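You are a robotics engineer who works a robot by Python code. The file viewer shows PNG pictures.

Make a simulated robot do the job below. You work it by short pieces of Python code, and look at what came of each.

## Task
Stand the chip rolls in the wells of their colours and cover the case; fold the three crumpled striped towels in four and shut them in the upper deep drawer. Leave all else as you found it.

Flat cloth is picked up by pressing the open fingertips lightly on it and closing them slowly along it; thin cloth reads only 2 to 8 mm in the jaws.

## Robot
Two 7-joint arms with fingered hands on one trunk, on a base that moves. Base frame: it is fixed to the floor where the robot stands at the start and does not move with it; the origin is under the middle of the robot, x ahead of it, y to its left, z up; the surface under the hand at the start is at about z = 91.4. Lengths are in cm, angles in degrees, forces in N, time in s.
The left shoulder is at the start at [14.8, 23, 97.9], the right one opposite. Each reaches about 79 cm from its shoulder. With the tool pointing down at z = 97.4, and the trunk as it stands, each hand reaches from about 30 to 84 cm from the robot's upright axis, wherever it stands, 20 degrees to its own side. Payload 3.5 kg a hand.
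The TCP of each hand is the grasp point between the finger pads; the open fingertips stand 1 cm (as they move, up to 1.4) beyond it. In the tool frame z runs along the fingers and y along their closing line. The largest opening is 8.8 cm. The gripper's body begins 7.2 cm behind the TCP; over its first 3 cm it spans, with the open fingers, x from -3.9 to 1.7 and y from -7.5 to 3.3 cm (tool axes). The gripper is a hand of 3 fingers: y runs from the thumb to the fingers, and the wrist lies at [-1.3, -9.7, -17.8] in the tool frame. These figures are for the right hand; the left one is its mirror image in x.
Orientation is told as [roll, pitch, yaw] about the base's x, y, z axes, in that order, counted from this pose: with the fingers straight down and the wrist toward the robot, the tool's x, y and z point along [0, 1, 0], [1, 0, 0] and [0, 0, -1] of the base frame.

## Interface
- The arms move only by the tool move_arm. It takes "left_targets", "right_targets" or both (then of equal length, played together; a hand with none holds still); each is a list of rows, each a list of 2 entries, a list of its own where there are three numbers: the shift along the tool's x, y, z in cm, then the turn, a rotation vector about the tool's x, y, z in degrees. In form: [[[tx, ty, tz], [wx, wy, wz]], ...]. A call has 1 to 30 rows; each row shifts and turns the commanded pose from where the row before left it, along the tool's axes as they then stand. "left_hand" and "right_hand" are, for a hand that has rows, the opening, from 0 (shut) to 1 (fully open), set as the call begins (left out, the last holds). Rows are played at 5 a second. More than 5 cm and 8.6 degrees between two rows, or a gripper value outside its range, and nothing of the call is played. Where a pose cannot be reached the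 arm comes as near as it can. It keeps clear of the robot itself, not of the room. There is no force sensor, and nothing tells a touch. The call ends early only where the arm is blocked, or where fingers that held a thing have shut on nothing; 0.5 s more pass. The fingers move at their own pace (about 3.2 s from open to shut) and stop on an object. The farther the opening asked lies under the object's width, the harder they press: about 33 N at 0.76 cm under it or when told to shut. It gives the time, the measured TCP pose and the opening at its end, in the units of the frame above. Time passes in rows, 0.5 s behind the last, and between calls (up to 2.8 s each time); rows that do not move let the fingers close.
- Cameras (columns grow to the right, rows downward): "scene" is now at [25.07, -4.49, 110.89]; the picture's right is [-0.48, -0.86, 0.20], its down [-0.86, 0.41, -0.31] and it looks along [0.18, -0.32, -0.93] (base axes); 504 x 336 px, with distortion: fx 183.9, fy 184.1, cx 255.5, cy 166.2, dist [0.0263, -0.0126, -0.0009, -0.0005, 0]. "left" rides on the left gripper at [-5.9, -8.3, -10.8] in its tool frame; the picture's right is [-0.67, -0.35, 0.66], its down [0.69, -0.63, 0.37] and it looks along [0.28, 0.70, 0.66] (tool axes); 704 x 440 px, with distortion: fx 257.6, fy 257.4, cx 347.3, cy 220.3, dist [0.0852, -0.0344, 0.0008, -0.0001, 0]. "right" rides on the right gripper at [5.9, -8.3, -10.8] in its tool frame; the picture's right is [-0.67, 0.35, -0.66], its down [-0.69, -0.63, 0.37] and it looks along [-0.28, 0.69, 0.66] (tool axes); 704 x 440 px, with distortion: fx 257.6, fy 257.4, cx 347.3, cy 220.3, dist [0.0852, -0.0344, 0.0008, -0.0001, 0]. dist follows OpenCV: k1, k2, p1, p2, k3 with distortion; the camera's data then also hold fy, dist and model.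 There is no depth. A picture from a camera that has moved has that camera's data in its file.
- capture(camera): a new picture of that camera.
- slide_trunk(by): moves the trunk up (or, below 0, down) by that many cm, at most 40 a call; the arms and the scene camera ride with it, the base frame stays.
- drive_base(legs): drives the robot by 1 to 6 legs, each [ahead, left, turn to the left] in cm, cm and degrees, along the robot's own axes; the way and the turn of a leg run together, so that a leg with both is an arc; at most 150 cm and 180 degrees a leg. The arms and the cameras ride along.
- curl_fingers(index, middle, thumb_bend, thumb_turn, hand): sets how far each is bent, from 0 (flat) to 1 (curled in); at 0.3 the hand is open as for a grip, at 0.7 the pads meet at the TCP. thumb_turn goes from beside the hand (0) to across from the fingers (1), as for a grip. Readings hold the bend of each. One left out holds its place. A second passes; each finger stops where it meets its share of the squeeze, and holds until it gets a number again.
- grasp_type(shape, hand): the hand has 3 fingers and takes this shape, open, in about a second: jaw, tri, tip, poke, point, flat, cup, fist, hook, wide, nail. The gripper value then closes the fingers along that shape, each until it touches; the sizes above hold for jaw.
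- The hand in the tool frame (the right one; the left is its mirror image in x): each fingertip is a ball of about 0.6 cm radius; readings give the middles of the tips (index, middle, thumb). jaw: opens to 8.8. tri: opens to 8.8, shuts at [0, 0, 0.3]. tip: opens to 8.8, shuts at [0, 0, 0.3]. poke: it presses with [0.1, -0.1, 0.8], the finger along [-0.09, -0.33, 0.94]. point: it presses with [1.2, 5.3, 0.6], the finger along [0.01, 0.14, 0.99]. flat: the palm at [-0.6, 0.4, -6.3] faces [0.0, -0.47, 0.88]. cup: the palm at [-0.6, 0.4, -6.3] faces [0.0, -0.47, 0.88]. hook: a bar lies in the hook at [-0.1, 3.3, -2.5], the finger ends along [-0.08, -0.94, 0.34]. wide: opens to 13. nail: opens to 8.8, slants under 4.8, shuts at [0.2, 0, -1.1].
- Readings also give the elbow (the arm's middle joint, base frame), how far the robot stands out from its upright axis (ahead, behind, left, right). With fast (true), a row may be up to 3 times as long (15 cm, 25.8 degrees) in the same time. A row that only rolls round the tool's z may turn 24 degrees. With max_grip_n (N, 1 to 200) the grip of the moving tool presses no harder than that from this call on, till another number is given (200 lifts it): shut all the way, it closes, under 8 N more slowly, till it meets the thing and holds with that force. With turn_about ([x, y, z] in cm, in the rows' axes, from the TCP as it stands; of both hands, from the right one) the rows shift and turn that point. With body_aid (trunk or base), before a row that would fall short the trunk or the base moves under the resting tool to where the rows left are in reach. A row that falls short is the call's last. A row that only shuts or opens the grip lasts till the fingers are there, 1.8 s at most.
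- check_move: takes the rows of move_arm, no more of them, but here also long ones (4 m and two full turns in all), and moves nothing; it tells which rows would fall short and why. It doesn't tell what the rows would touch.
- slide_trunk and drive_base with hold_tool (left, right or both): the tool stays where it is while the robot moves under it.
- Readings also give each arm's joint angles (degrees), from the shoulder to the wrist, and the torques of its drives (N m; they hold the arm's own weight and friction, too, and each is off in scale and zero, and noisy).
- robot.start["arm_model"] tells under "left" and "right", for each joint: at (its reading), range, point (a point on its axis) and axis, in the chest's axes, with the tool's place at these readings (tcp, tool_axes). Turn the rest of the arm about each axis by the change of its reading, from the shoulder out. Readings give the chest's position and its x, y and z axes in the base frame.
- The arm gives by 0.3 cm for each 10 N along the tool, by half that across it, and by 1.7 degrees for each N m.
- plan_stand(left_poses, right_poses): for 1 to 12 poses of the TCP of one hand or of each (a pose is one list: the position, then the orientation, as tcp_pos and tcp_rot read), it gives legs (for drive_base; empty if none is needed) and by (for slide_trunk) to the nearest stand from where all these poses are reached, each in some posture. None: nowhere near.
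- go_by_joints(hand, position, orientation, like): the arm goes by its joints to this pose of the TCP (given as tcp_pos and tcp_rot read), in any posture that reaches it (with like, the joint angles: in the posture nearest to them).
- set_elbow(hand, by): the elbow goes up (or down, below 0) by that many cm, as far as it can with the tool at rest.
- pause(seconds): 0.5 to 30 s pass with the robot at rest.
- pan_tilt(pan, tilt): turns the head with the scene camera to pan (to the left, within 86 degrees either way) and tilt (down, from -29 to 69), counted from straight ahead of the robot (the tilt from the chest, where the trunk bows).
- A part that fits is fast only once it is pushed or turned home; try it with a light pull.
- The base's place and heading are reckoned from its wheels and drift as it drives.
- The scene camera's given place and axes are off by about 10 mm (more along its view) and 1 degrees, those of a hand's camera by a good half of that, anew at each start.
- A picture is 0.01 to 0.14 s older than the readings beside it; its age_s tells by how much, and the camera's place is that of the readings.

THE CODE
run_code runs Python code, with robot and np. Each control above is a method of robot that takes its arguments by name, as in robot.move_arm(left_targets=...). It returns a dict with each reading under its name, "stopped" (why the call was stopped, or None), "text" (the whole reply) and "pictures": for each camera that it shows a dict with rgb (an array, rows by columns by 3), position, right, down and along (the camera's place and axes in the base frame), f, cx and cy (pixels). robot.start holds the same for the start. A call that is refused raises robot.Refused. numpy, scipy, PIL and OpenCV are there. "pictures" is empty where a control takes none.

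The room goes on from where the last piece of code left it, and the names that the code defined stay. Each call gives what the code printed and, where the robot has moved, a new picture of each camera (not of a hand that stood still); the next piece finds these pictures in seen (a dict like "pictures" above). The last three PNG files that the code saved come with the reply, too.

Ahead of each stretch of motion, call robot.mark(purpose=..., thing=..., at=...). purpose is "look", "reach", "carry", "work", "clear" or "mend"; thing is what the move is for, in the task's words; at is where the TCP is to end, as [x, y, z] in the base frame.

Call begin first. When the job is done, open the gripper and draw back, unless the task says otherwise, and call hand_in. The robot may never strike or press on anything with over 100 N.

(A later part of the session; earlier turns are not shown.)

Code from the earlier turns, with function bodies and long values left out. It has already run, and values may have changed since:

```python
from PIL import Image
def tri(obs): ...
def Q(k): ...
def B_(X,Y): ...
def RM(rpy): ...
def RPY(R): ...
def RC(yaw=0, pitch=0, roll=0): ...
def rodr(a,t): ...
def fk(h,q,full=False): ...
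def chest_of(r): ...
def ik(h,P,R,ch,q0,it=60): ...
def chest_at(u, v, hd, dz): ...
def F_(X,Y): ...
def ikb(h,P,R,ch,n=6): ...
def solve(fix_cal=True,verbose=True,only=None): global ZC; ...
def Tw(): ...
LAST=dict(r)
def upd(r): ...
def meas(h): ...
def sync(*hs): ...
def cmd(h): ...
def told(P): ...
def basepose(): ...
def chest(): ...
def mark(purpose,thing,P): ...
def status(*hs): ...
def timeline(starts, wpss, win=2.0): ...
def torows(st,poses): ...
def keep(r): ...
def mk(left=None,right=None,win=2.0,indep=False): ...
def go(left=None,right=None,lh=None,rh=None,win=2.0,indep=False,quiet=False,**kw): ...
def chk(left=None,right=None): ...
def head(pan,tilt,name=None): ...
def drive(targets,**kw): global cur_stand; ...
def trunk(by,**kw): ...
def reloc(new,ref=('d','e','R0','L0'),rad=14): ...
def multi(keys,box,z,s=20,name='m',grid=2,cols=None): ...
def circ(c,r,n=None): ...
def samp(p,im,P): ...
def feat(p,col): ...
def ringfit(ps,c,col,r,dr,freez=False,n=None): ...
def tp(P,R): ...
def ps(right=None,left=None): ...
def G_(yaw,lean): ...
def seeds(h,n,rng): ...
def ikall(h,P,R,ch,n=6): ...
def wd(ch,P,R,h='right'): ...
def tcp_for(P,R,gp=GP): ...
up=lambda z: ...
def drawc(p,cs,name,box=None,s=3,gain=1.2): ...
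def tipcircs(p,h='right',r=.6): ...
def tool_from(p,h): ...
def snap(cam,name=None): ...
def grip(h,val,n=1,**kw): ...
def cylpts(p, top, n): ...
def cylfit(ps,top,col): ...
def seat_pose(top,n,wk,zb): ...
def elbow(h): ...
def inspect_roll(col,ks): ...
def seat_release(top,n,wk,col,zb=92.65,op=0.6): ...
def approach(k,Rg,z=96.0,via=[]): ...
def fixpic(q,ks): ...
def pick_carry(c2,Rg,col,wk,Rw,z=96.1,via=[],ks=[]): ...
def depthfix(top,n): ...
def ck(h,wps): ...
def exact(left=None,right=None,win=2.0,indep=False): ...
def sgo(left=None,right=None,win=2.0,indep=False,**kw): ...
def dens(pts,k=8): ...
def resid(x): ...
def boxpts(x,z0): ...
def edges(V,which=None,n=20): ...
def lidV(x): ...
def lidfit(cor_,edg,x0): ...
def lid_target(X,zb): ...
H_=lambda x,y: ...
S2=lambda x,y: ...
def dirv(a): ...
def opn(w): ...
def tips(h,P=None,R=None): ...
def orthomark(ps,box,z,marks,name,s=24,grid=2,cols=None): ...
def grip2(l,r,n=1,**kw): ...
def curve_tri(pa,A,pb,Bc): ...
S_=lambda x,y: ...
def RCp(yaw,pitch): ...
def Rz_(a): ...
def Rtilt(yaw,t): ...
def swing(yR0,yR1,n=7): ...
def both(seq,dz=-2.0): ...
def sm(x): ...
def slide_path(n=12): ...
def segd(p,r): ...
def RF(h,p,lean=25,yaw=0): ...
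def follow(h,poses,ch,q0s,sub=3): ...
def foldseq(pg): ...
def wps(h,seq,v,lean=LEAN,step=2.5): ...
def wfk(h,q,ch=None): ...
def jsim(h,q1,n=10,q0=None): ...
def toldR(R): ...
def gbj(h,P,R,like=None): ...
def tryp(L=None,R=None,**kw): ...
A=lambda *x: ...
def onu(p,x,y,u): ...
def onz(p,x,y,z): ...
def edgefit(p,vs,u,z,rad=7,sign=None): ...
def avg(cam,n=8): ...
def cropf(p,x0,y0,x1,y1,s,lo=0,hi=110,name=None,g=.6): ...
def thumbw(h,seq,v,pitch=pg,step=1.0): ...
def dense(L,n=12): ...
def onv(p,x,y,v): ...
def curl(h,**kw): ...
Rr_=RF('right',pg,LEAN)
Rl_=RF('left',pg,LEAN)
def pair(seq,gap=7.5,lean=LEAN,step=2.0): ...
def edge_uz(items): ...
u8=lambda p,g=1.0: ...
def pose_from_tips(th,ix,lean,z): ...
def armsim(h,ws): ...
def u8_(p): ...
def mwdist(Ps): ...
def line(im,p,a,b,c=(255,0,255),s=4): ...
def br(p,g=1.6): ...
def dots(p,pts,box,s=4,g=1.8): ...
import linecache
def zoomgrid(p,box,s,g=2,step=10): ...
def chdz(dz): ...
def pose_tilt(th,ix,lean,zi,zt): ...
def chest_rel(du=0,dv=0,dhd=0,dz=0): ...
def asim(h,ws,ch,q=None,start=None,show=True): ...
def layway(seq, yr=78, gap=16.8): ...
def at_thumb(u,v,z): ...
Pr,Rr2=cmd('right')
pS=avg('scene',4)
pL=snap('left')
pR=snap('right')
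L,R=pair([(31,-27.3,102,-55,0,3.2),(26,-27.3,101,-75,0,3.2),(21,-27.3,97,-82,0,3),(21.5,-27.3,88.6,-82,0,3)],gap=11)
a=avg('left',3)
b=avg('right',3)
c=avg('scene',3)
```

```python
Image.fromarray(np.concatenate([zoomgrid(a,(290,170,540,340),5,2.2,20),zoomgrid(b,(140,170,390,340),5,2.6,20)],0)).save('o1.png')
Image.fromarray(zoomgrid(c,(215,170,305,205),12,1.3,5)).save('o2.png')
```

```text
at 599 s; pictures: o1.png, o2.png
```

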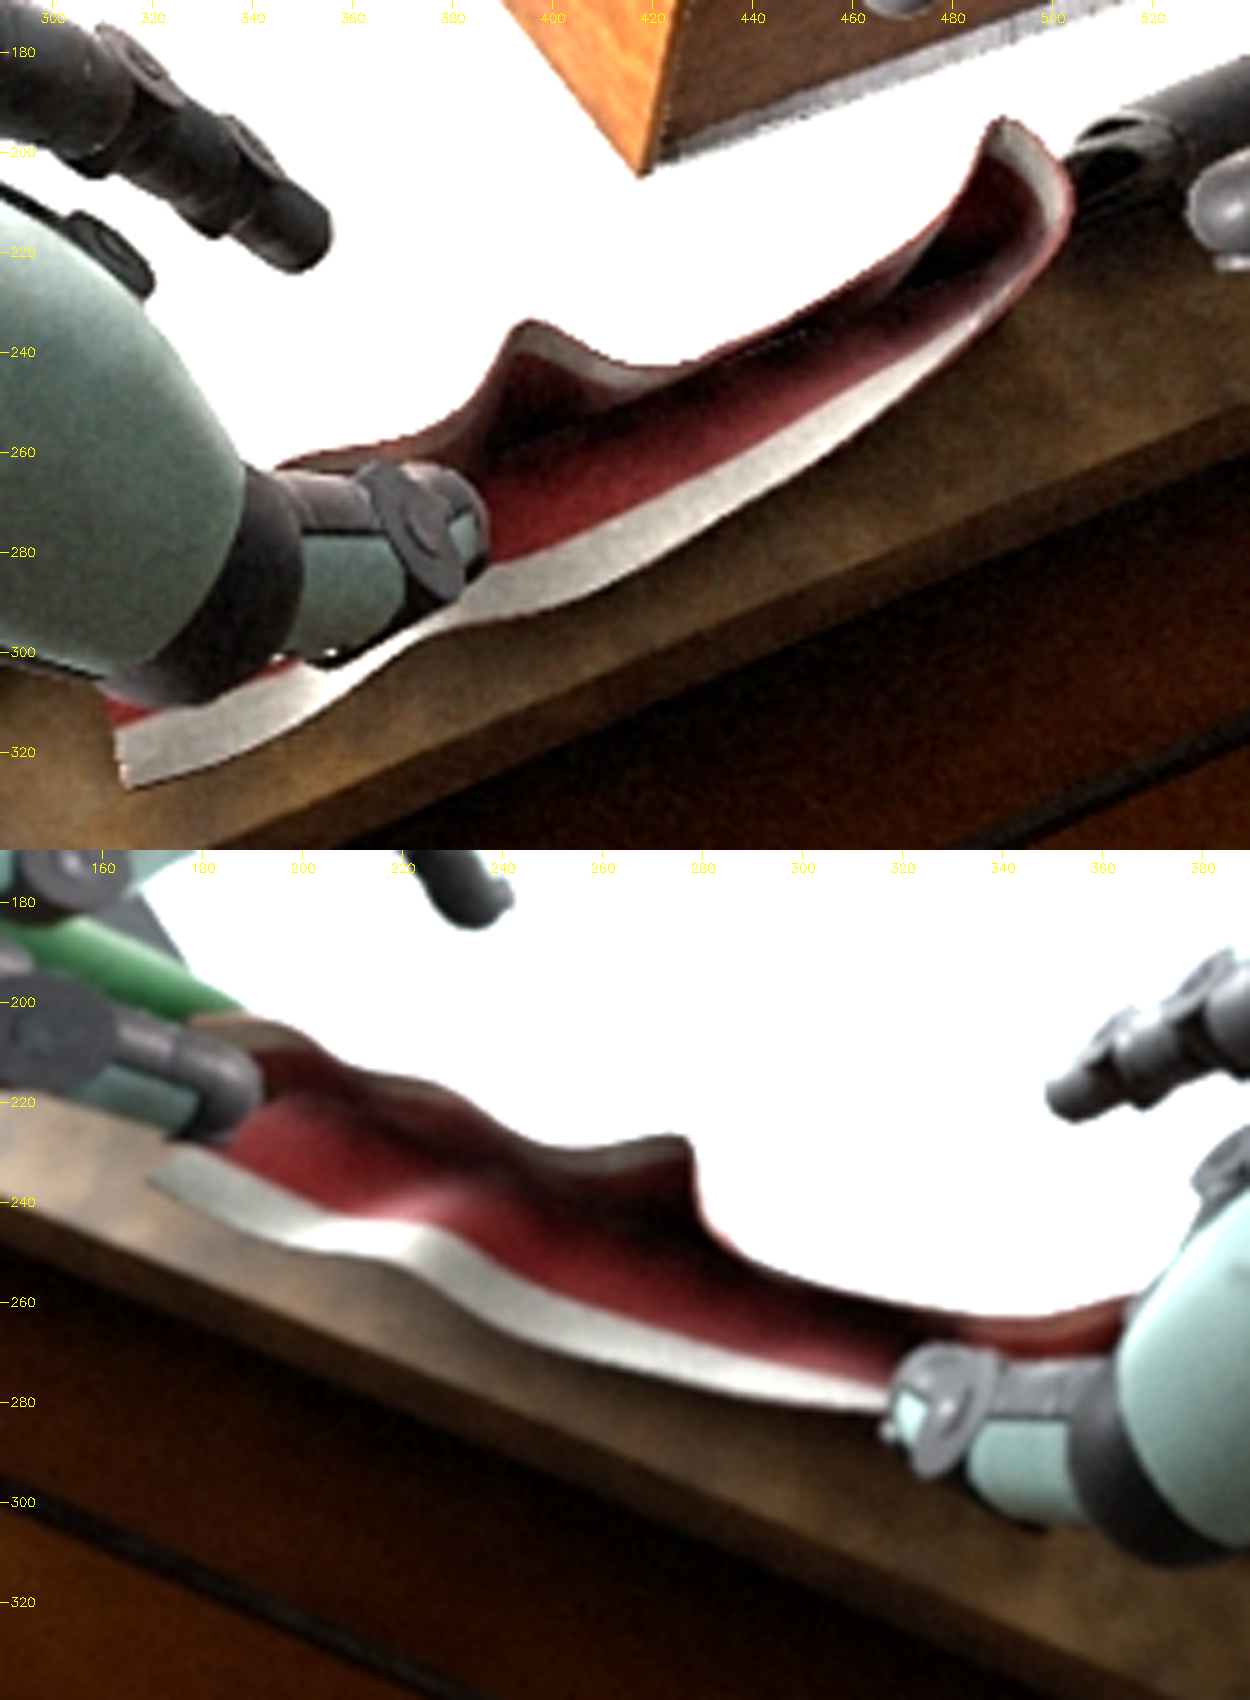

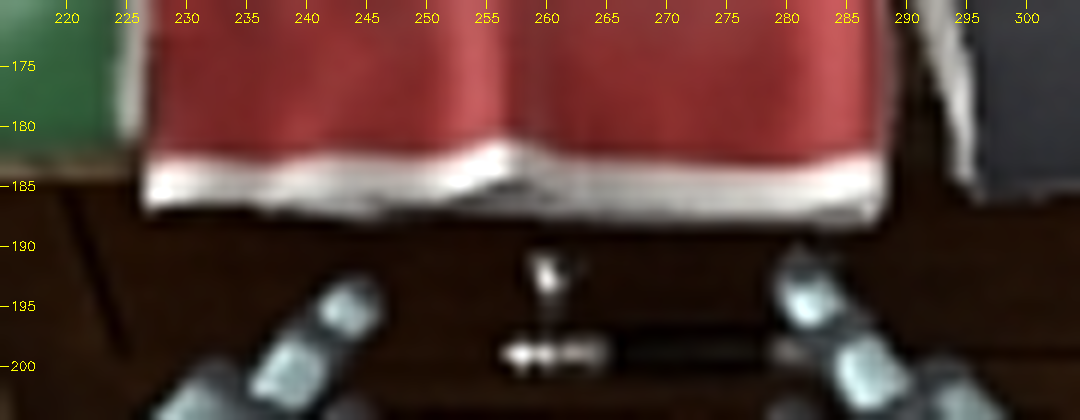

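```python
for nm,o in[('low corner',[(a,315,327),(b,169,235)]),('ridge',[(a,395,234),(b,276,227),(c,257,183.3)]),('crease',[(a,504,208),(c,287.8,186.5)])]:
    X,e=tri(o);print(nm,X,np.round(e,2))
hemA=[(315,327),(340,319),(360,305),(380,294),(400,290),(420,281),(440,270),(460,257),(480,241),(495,226)]
for x in[(195,248),(220,251),(240,265),(260,272),(285,278),(310,281)]:
    best=min((tri([(a,*y),(b,*x)]) for y in dense(hemA)),key=lambda t:t[1][0]);print(x,np.round(best[0],1),round(best[1][0],2))
for y in[(460,257),(480,241),(495,226)]:print(y,[np.round(onu(a,*y,u),1) for u in(25.5,26.2)])
edge_uz(((a,[-14,-37,-38,-39],7),(b,[-10,-12,-14],7),(c,[12,8,4,0,-52,-54,-56],2.5)))
```

```text
low corner [ 26.91 -17.88  88.3 ] [0.02 0.02]
ridge [ 25.9  -25.8   92.09] [0.13 0.08 0.09]
crease [ 25.69 -34.54  90.66] [0.09 0.09]
(195, 248) [ 28.8 -19.2  88.8] 0.0
(220, 251) [ 21.3 -25.9  86.7] 0.0
(240, 265) [ 41.8 -17.1  93.1] 0.01
(260, 272) [ 27.4 -26.2  88.5] 0.0
(285, 278) [ 26.8 -28.5  88.6] 0.0
(310, 281) [ 26.  -30.6  88.8] 0.01
(460, 257) [array([ 25.5, -28.9,  88.3]), array([ 26.2, -29.3,  88.6])]
(480, 241) [array([ 25.5, -31. ,  88.8]), array([ 26.2, -31.4,  89.1])]
(495, 226) [array([ 25.5, -32.8,  89.5]), array([ 26.2, -33.3,  89.8])]


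[28.29  7.88 91.47] [28.15  3.85 91.47] [28.22 -0.11 91.47] [ 28.43 -51.95  91.47] [ 28.43 -53.95  91.47] [ 28.57 -55.99  91.47] 
[ -1.12 136.02] [-0.  0.  0.  0.  0. -0.]
at 599 s; pictures: none, as the robot has not moved
```

```python
TR=np.array(LAST['right_fingertips'][2]);TL=np.array(LAST['left_fingertips'][2]);VR=-32.9
w=[(A(24.5,VR,87.8)-Rr_@TR,Rr_,1.5),(A(26.7,VR,88.15)-Rr_@TR,Rr_,1.0),(A(27.15,VR,89.0)-Rr_@TR,Rr_,.5),(A(27.05,VR,90.9)-Rr_@TR,Rr_,.6)]
sgo(right=w,win=1.0);print(np.round(tips('right')[[0,2]],2),LAST['right_bend'])
a=avg('left',3);b=avg('right',3)
Image.fromarray(np.concatenate([zoomgrid(a,(290,150,540,340),5,2.2,20),zoomgrid(b,(100,190,390,380),5,2.6,20)[:,:1250]],0)).save('o1.png')
```

```text
right P [ 27.14 -33.19  91.73] rpy [ 34.8  -81.9    1.01] w 4.42 cmd-meas [-0.03  0.02  0.02] q [ -6  11 -22 103 -22  40  15]
[[ 27.71 -32.63  96.72]
 [ 27.   -32.95  90.91]] [0.29, 0.93, 0.68, 1.0]
at 601 s; pictures: scene, right, left, o1.png
```

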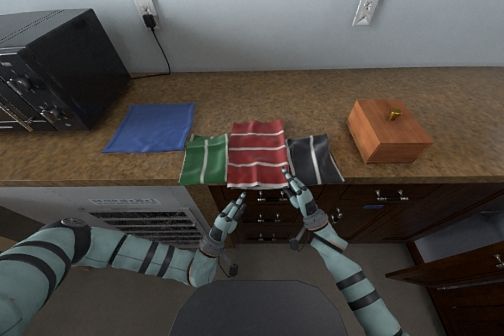

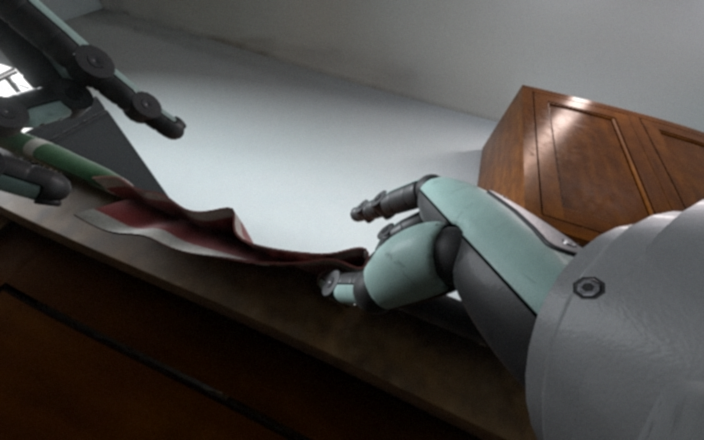

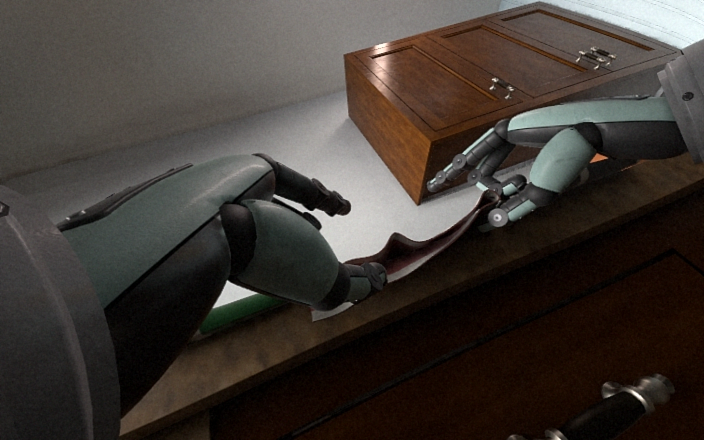

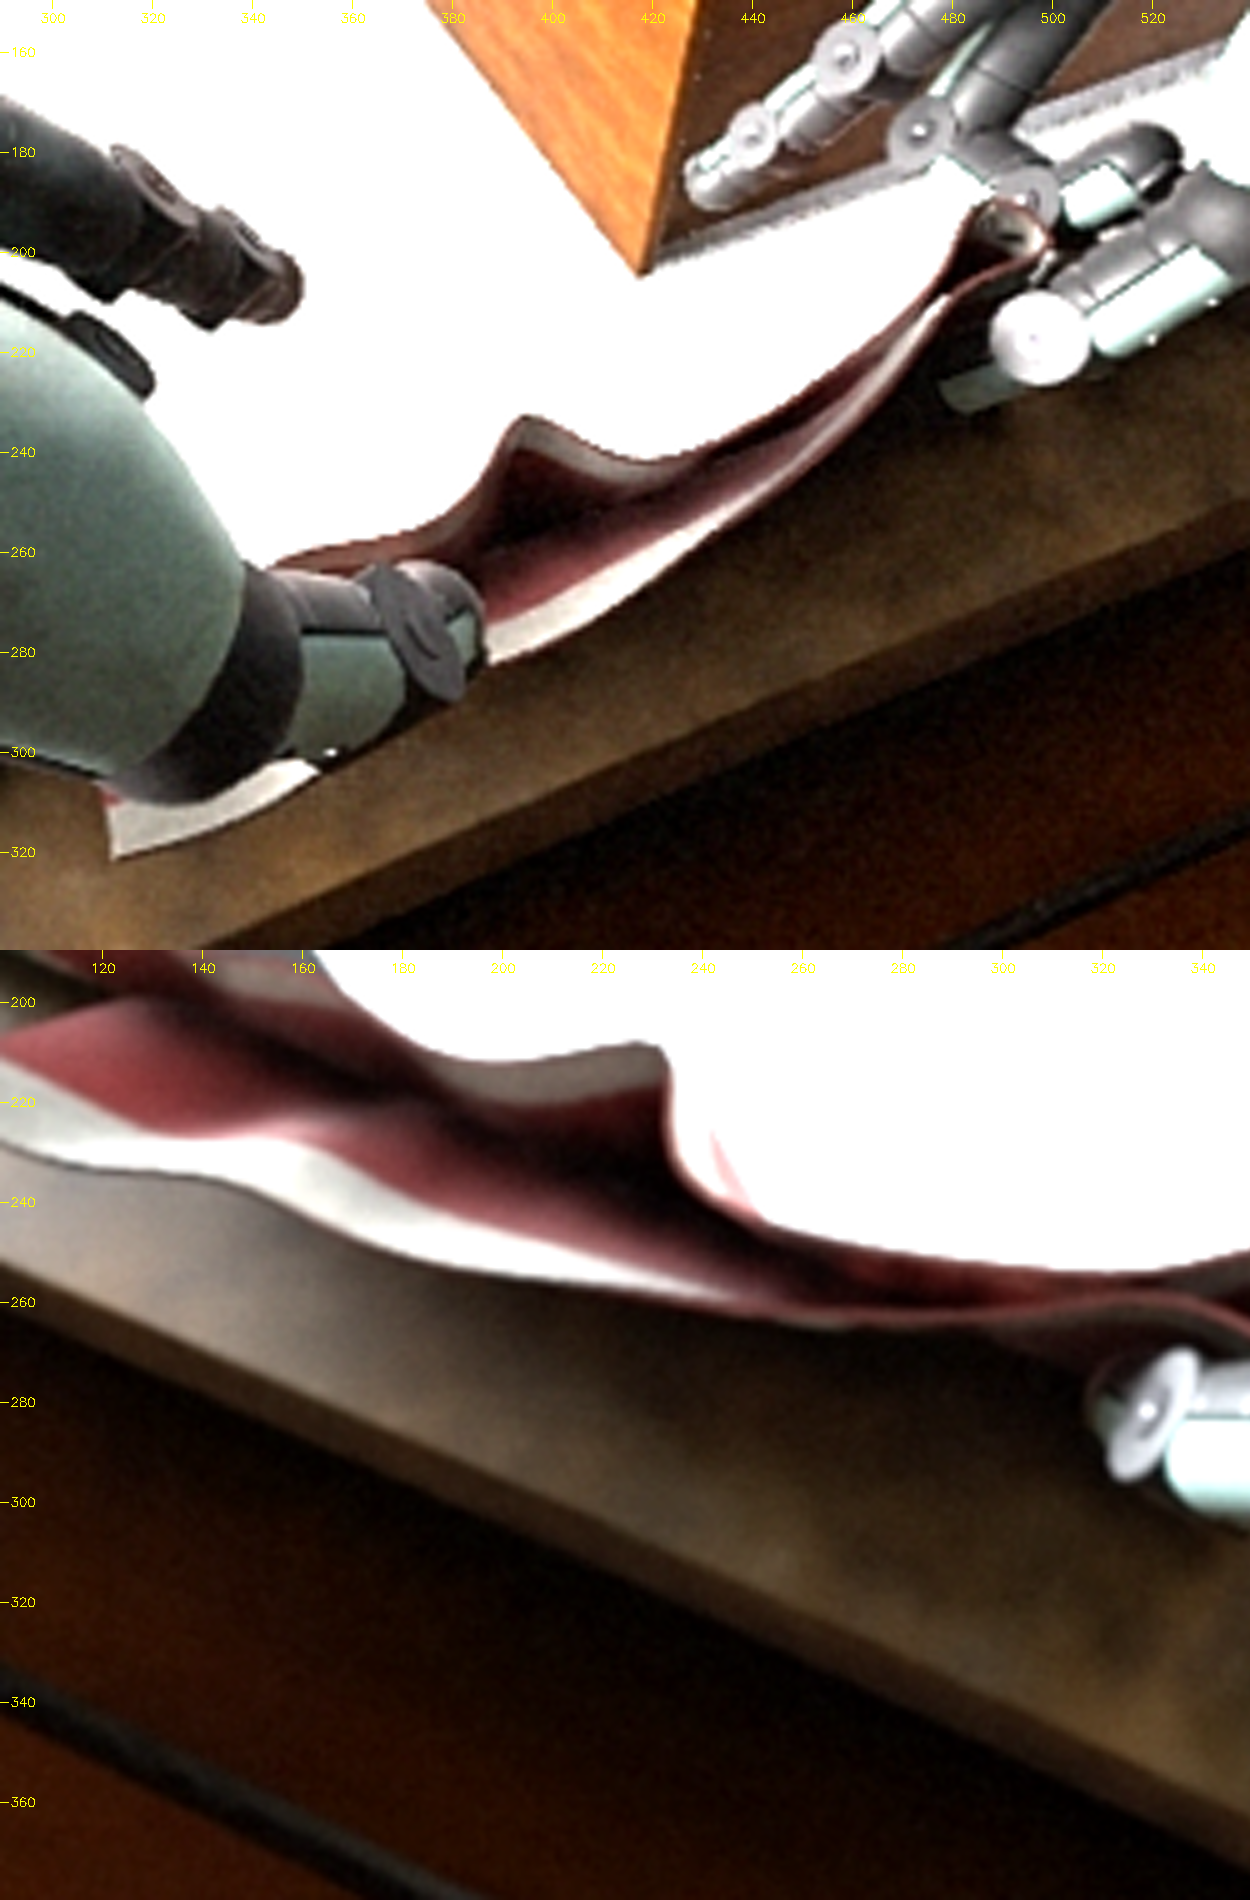

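```python
VL=-21.8
w=[(A(24.5,-26.8,87.9)-Rl_@TL,Rl_,1.8),(A(26.8,-27.0,88.15)-Rl_@TL,Rl_,1.0),(A(27.15,-26.6,89.2)-Rl_@TL,Rl_,.6),(A(27.25,-24.5,90.2)-Rl_@TL,Rl_,.8),(A(27.2,VL,90.9)-Rl_@TL,Rl_,.8)]
sgo(left=w,win=1.0);print(np.round(tips('left')[[0,2]],2),LAST['left_bend'])
a=avg('left',3);b=avg('right',3)
Image.fromarray(np.concatenate([zoomgrid(a,(270,170,570,370),4,2.2,20),zoomgrid(b,(90,150,390,350),4,2.6,20)],0)).save('o1.png')
```

```text
left P [ 27.29 -21.5   91.74] rpy [-35.5  -81.9   -0.49] w 4.33 cmd-meas [ 0.03 -0.06 -0.12] q [  51   42 -101  104  -60 -101  170]
[[ 27.87 -22.04  96.67]
 [ 27.17 -21.74  91.02]] [0.29, 0.93, 0.68, 1.0]
at 605 s; pictures: scene, left, o1.png
```

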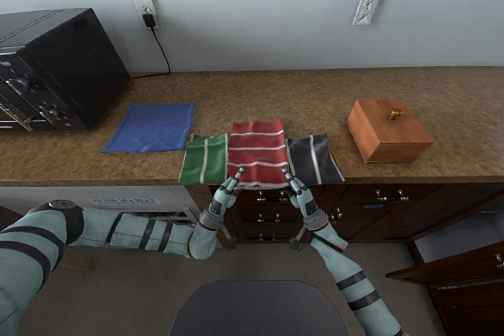

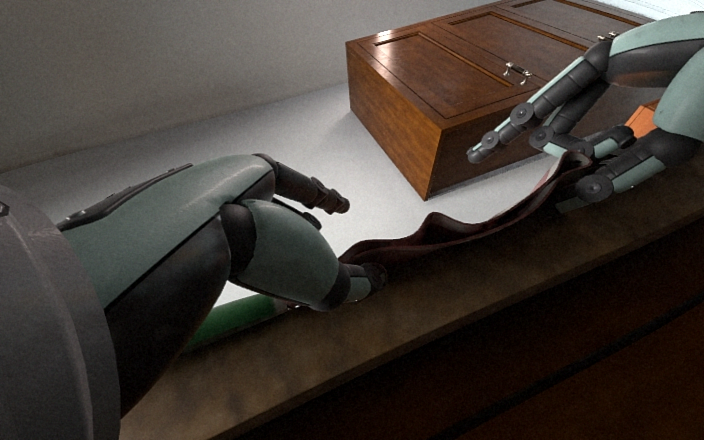

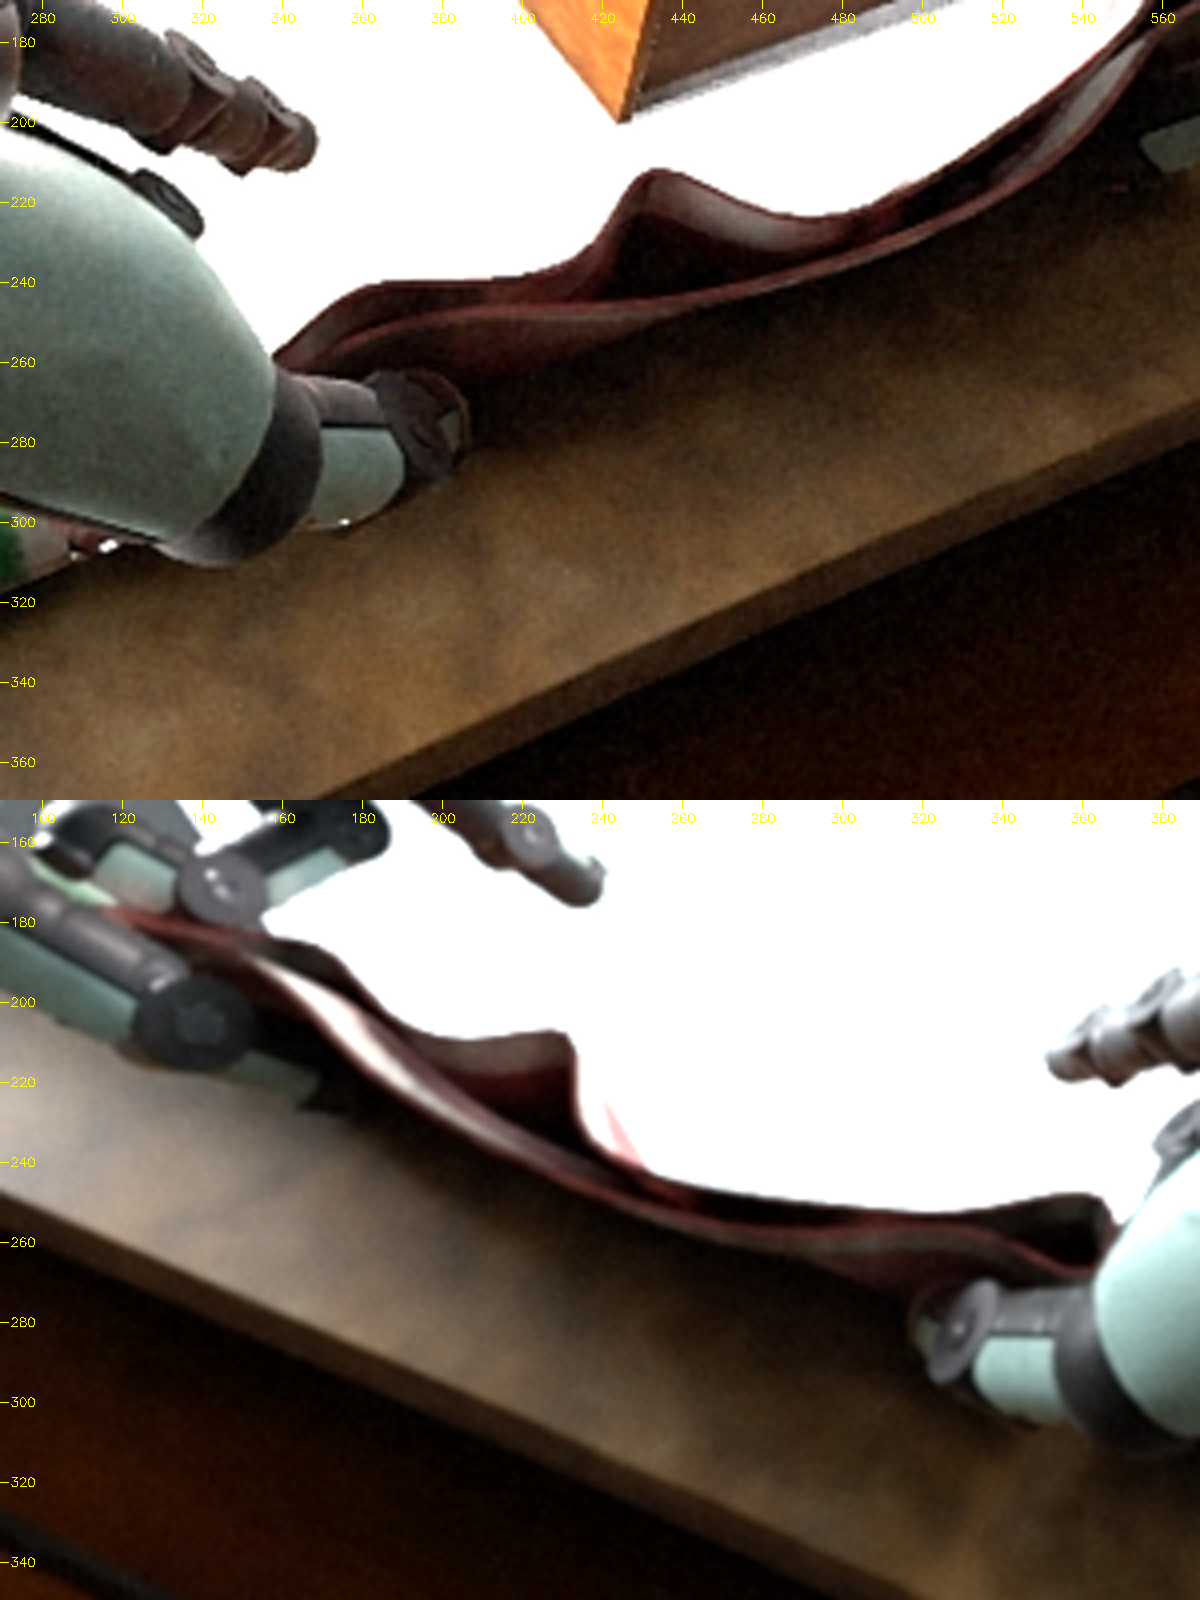

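```python
curl('right',index=0.8);curl('left',index=0.8)
grip2(0,0,max_grip_n=10)
a=avg('left',2);b=avg('right',2)
Image.fromarray(np.concatenate([zoomgrid(a,(270,170,570,370),4,2.2,20),zoomgrid(b,(90,150,390,350),4,2.6,20)],0)).save('o1.png')
VC=-27.3;GAP=11.4
sq=[(27.3,VC,102,-62,0),(27.3,VC,104.5,-36,0),(26.6,VC,106,-14,0),(25.5,VC,106.5,-3,0),(27,VC,104.3,2,0),(31,VC,101.7,3,0),(34.8,VC,98.4,1,0),(37,VC,95.5,3,0),(37.8,VC,93.6,6,0)]
L,R=pair(sq,gap=GAP)
for dz in[8,10]:
  ch=chest_rel(dz=dz);ch=(ch[0]+A(-1.3,0,0),ch[1])
  for h,ws in(('left',L),('right',R)):
    P,R_=meas(h);asim(h,ws,ch,start=(P+up(dz),R_),show=dz==8);print([round(wd(ch,*x[:2],h),1) for x in ws])
```

```text
right None [0.47, 0.93, 0.68, 1.0] [[0.7, 2.5, 0.66], [-0.7, -0.29, -3.95], [0.26, -0.77, 0.28]] 1.9
left None [0.52, 0.93, 0.68, 1.0] [[-0.71, 2.02, 0.78], [0.78, -0.29, -4.04], [-0.21, -0.73, 0.13]] 1.4
left w 0.0 [[-0.08, 0.36, 0.41], [0.82, -0.26, -4.52], [0.18, -0.8, 0.41]]
right w 0.0 [[0.32, 0.55, 0.4], [-0.8, -0.34, -4.42], [0.04, -0.58, 0.39]]
  left [ 41.  47. -83. 115. -53. -72. 154.] el [  5.  16. 110.] wr [ 11. -10. 100.] 0.0
  left [ 49.  53. -77. 130.  -9. -68. 139.] el [  8.  18. 115.] wr [ 11. -10. 110.] 0.0
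  left [ 61.  57. -74. 133.  29. -67. 136.] el [ 10.  18. 121.] wr [ 14. -10. 117.] 0.0
  left [ 67.  59. -75. 132.  45. -65. 134.] el [ 11.  18. 123.] wr [ 15. -10. 120.] 0.01
  left [ 68.  58. -76. 126.  49. -59. 130.] el [ 11.  17. 123.] wr [ 18. -10. 118.] 0.01
  left [ 68.  54. -78. 115.  50. -51. 122.] el [ 12.  16. 122.] wr [ 22. -10. 116.] 0.01
  left [ 66.  50. -79. 104.  45. -43. 116.] el [ 13.  14. 120.] wr [ 25. -10. 112.] 0.01
  left [ 67.  46. -82.  94.  48. -36. 111.] el [ 14.  13. 120.] wr [ 28. -10. 110.] 0.01
  left [ 68.  43. -86.  88.  54. -32. 106.] el [ 14.  11. 120.] wr [ 30. -10. 108.] 0.01
[np.float64(38.6), np.float64(32.0), np.float64(30.2), np.float64(30.2), np.float64(33.1), np.float64(37.8), np.float64(42.2), np.float64(45.7), np.float64(47.8)]
  right [ -5.  17. -24. 115.  -9.   3.  36.] el [-15. -57.  97.] wr [ 11. -44. 100.] 0.0
  right [  4.  24. -24. 130.  19. -46.  57.] el [-10. -60.  98.] wr [ 11. -44. 110.] 0.0
  right [ 16.  23. -20. 133.  47. -84.  76.] el [ -3. -60. 100.] wr [ 14. -44. 117.] 0.0
  right [  21.   24.  -18.  132.   62. -100.   89.] el [ -0. -60. 101.] wr [ 15. -44. 120.] 0.02
  right [  23.   24.  -18.  126.   65. -100.   88.] el [  0. -60. 101.] wr [ 18. -44. 118.] 0.0
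  right [ 25.  22. -18. 115.  62. -92.  80.] el [  2. -59. 102.] wr [ 22. -44. 116.] 0.01
  right [ 26.  20. -18. 104.  57. -81.  69.] el [  2. -58. 101.] wr [ 25. -44. 112.] 0.01
  right [ 29.  19. -19.  95.  57. -75.  64.] el [  3. -57. 102.] wr [ 28. -44. 110.] 0.01
  right [ 30.  18. -19.  89.  59. -74.  62.] el [  4. -56. 102.] wr [ 30. -44. 108.] 0.0
[np.float64(38.0), np.float64(31.2), np.float64(29.4), np.float64(29.4), np.float64(32.4), np.float64(37.2), np.float64(41.6), np.float64(45.2), np.float64(47.2)]
[np.float64(40.9), np.float64(34.0), np.float64(31.9), np.float64(31.8), np.float64(34.7), np.float64(39.5), np.float64(44.0), np.float64(47.5), np.float64(49.5)]
[np.float64(40.3), np.float64(33.3), np.float64(31.2), np.float64(31.0), np.float64(34.0), np.float64(38.8), np.float64(43.4), np.float64(47.0), np.float64(49.0)]
at 609 s; pictures: scene, right, left, o1.png
```

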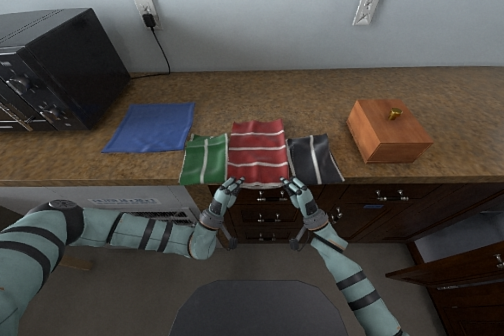

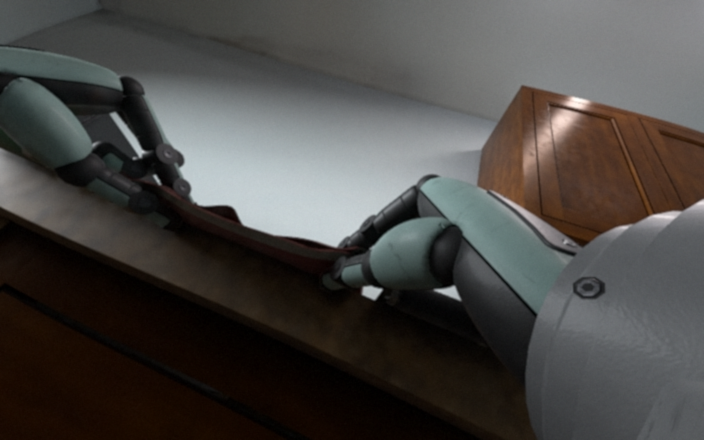

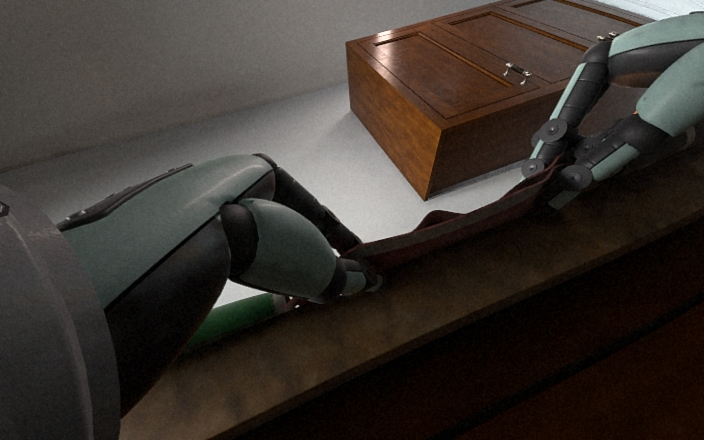

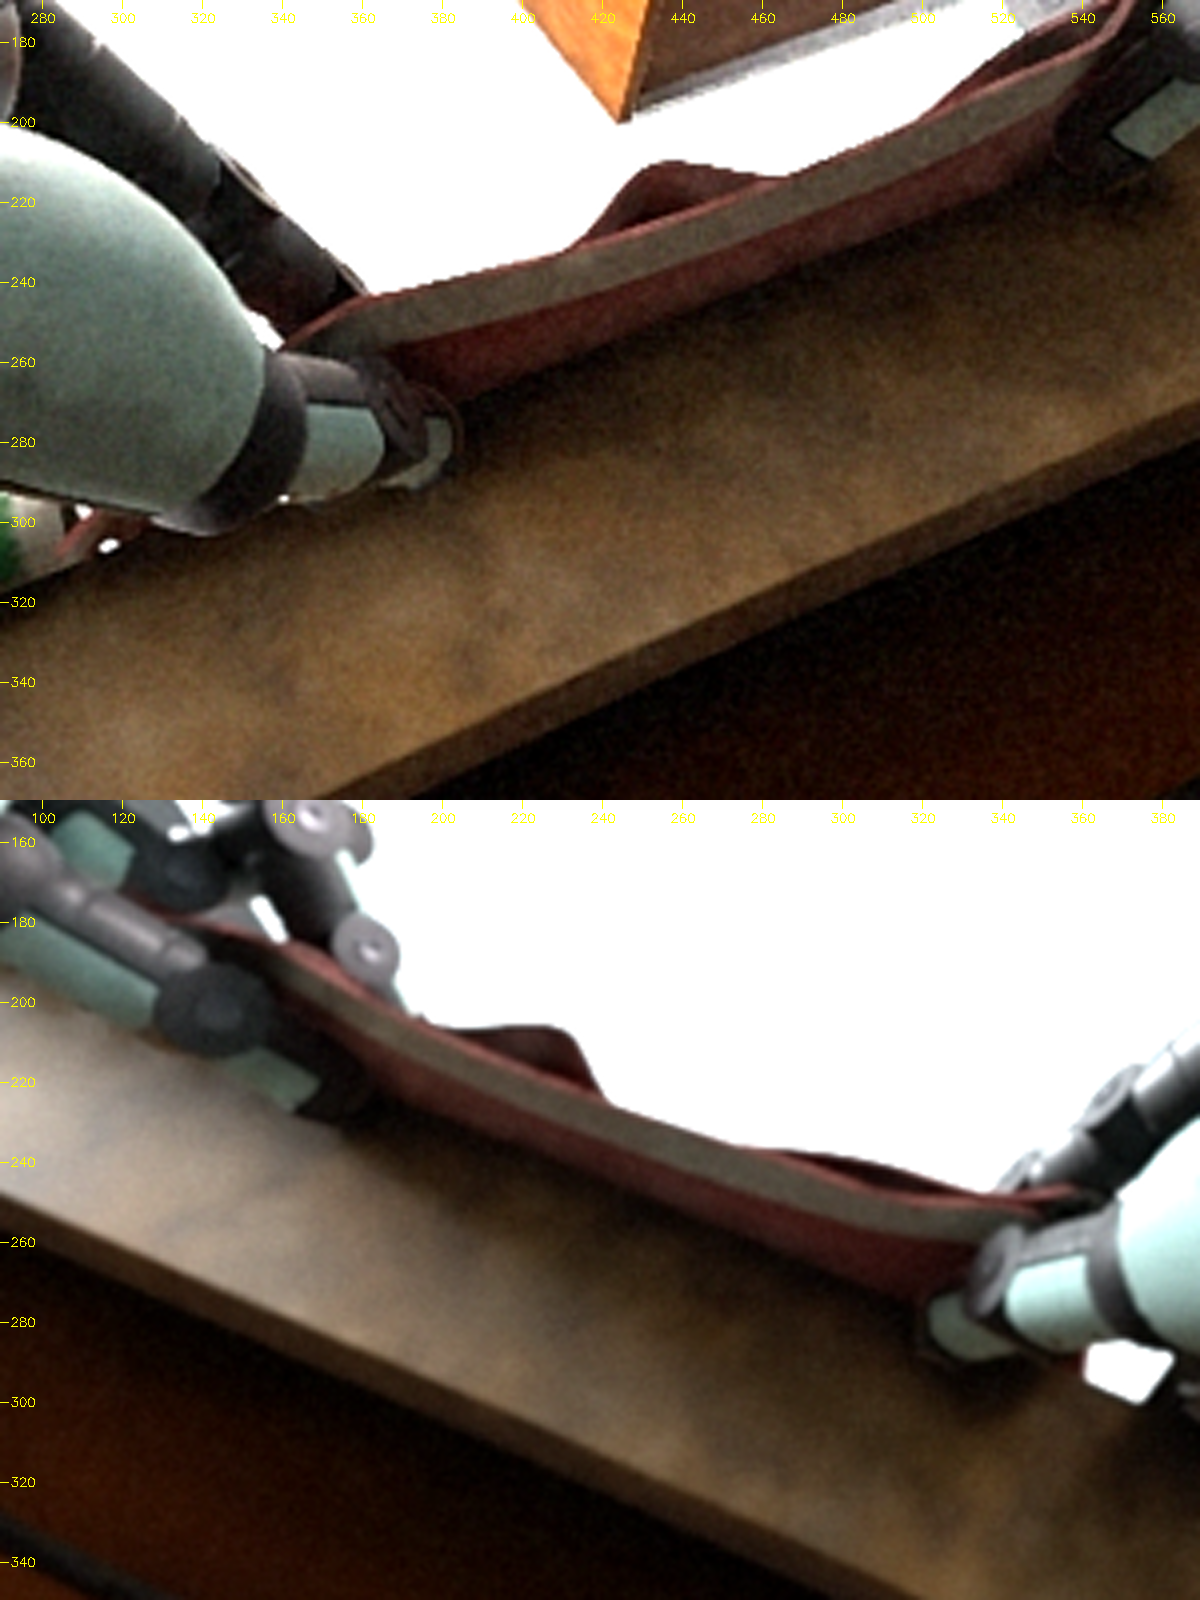

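```python
mark('work','red striped towel, second fold',A(37.3,-33,93.6))
r=trunk(9);print(r['stopped']);status('left','right')
L,R=pair([(27.3,VC,102.8,-62,0),(27.3,VC,104.8,-36,0),(26.8,VC,106,-14,0),(26,VC,106.3,-3,0)],gap=GAP)
sgo(left=L,right=R)
print(LAST['left_fingertips'],LAST['right_fingertips'])
a=avg('left',2);b=avg('right',2);c=avg('scene',3)
orthomark([br(c,1.3),br(a,1.2),br(b,1.3)],(20,56,-44,-10),91.8,[],'o1',s=16,grid=2)
```

```text
trunk [-34.7, 10.8] [-16.62 -25.96 127.18]
None
left P [ 27.29 -21.51 100.66] rpy [-36.1  -81.8   -0.09] w 0.0 cmd-meas [0. 0. 0.] q [ 24  38 -69  98 -93 -67 166]
right P [ 27.09 -33.23 100.63] rpy [ 35.9  -81.7   -0.09] w 0.0 cmd-meas [0. 0. 0.] q [ -5  15 -26  99 -11  40   8]
left P [ 26.03 -21.59 106.35] rpy [-35.8   -3.2    0.21] w 0.0 cmd-meas [-0.03 -0.01 -0.05] q [ 47  52 -54 132  51 -75 120]
right P [ 25.98 -32.96 106.38] rpy [36.2  -3.3   0.11] w 0.0 cmd-meas [ 0.02 -0.04 -0.08] q [  16   12  -13  132   60 -107   81]
[[-0.32, 0.41, 0.48], [0.73, -0.16, -4.91], [0.33, -0.68, 0.28]] [[0.32, 0.55, 0.4], [-0.69, -0.11, -5.05], [0.04, -0.48, 0.46]]
at 614 s; pictures: scene, right, left, o1.png
```

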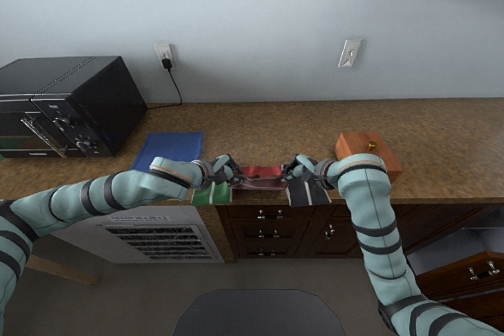

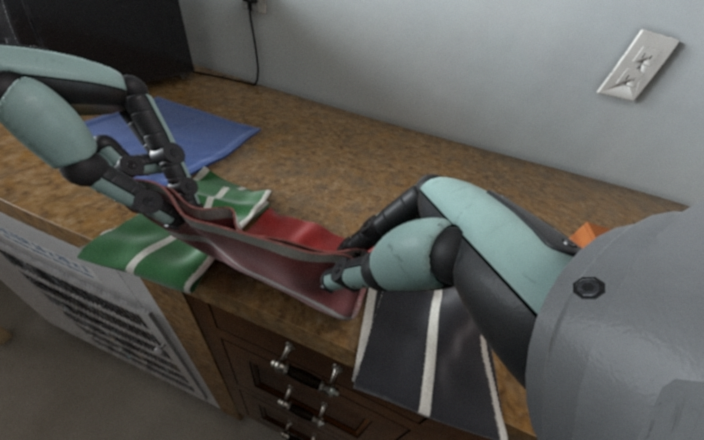

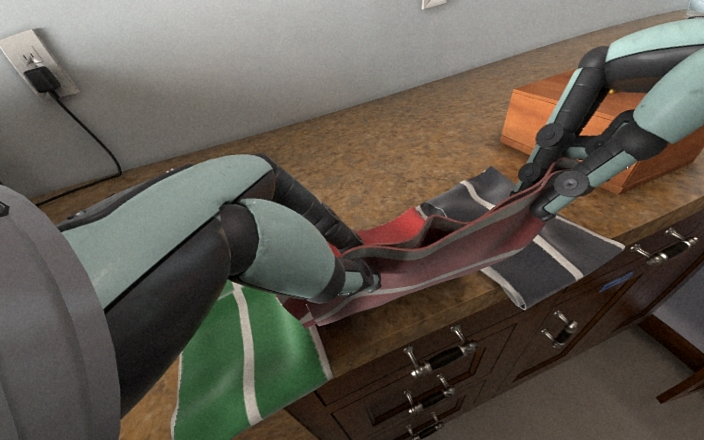

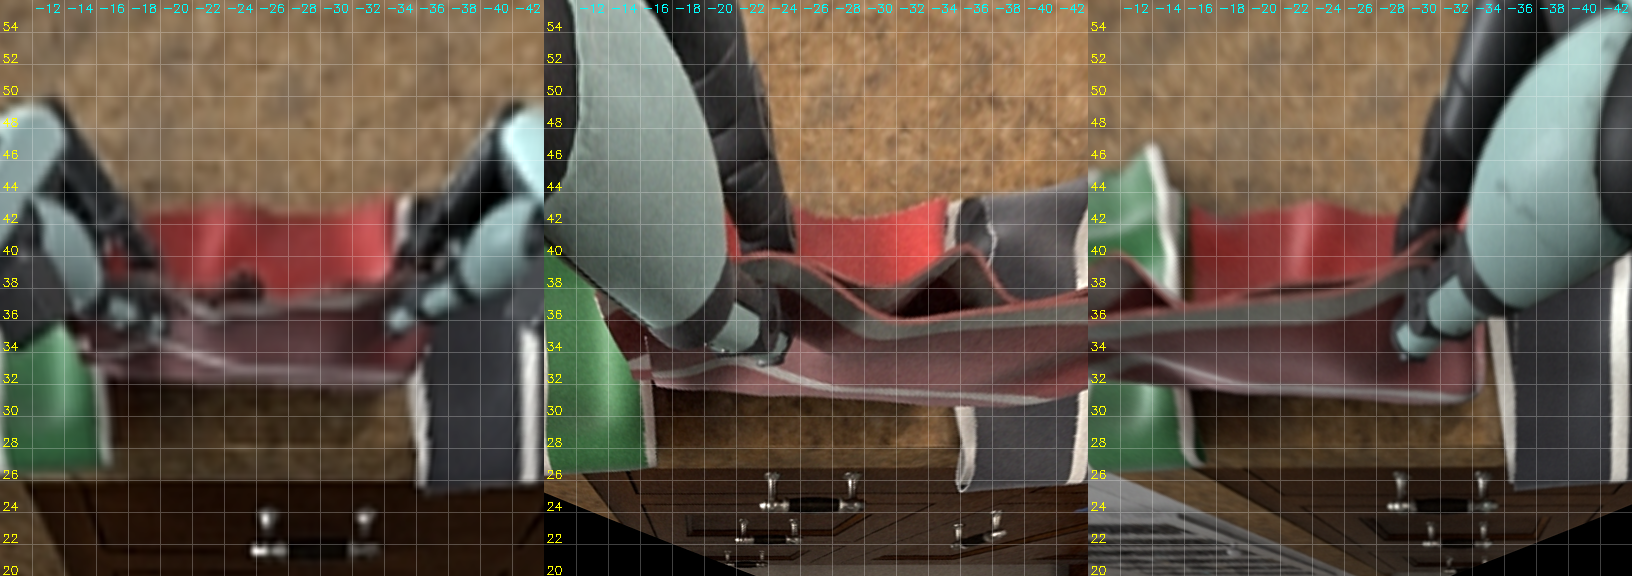

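```python
L,R=pair([(22.9,VC,106.4,4,0,1.2)],gap=GAP)
sgo(left=L,right=R,quiet=True)
L,R=pair([(24.8,VC,104.2,5,0),(29.3,VC,101.6,4,0),(33.4,VC,98.5,2,0),(35.8,VC,96.0,3,0,1.5)],gap=GAP)
sgo(left=L,right=R)
a=avg('left',2);b=avg('right',2);c=avg('scene',3)
orthomark([br(c,1.3),br(a,1.2),br(b,1.3)],(20,50,-44,-10),91.8,[],'o1',s=16,grid=2)
```

```text
left P [ 35.87 -21.61  96.11] rpy [-36.1    2.6    0.11] w 0.0 cmd-meas [-0.07  0.01 -0.11] q [ 47  42 -58  99  52 -52  96]
right P [ 35.85 -32.88  96.17] rpy [36.1   2.4   0.41] w 0.0 cmd-meas [-0.05 -0.12 -0.17] q [ 23  14 -15  99  55 -80  62]
at 618 s; pictures: scene, right, left, o1.png
```

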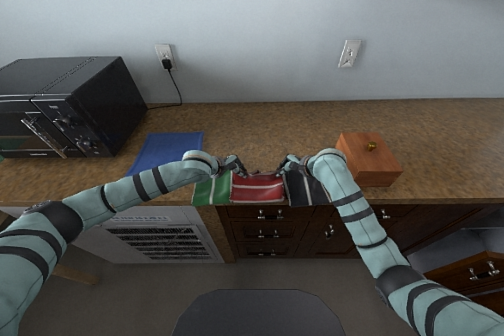

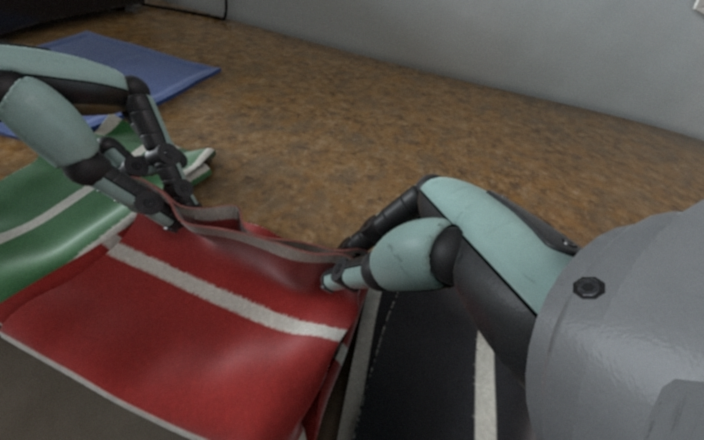

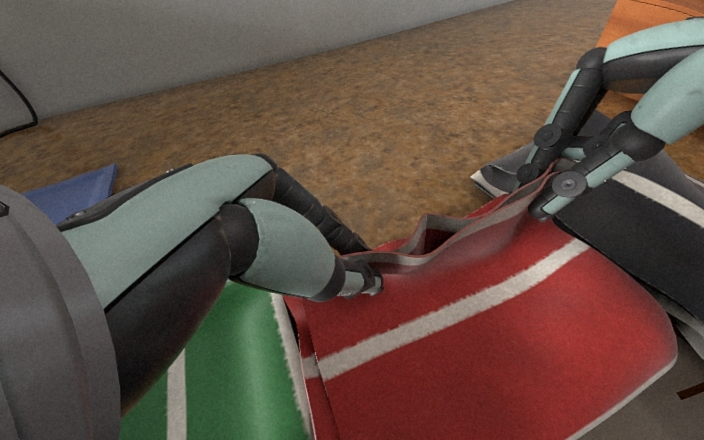

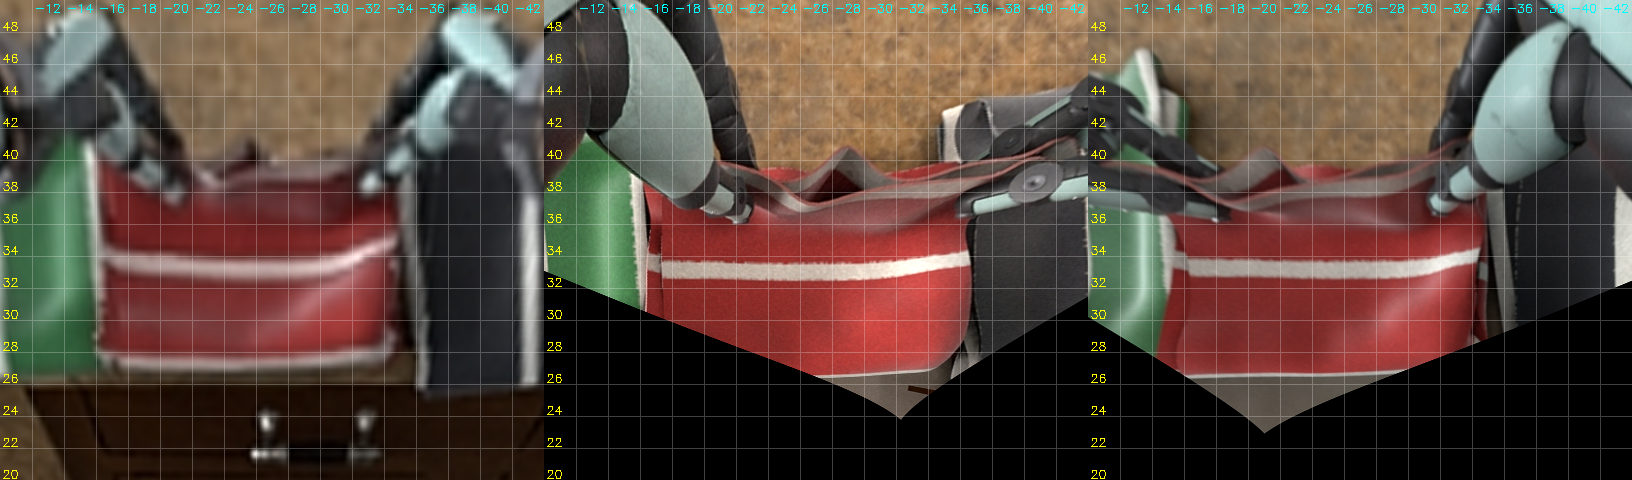

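```python
L,R=pair([(36.9,VC-.2,93.7,6,0,1.0)],gap=GAP)
sgo(left=L,right=R,quiet=True)
mark('clear','red striped towel, let go',A(39,-34,101))
L,R=pair([(38.3,VC-.2,94.0,6,0,.3)],gap=GAP+.2)
sgo(left=L,right=R,lh=opn(4.0),rh=opn(4.0),quiet=True)
L,R=pair([(39.2,VC-.2,96.8,4,0,1.2),(39,VC-.2,101.5,0,0,2)],gap=GAP+4)
sgo(left=L,right=R)
a=avg('left',2);b=avg('right',2);c=avg('scene',3)
orthomark([br(c,1.3),br(a,1.2),br(b,1.3)],(20,50,-44,-10),92.3,[],'o1',s=16,grid=2)
```

```text
left P [ 38.95 -19.88 101.53] rpy [-36.1    0.     0.31] w 3.99 cmd-meas [ 0.05  0.08 -0.03] q [ 54  46 -58  99  59 -52  94]
right P [ 38.98 -35.09 101.67] rpy [35.8  -0.2   0.11] w 3.95 cmd-meas [ 0.02 -0.11 -0.17] q [ 30  18 -12  99  61 -85  64]
at 624 s; pictures: scene, right, left, o1.png
```

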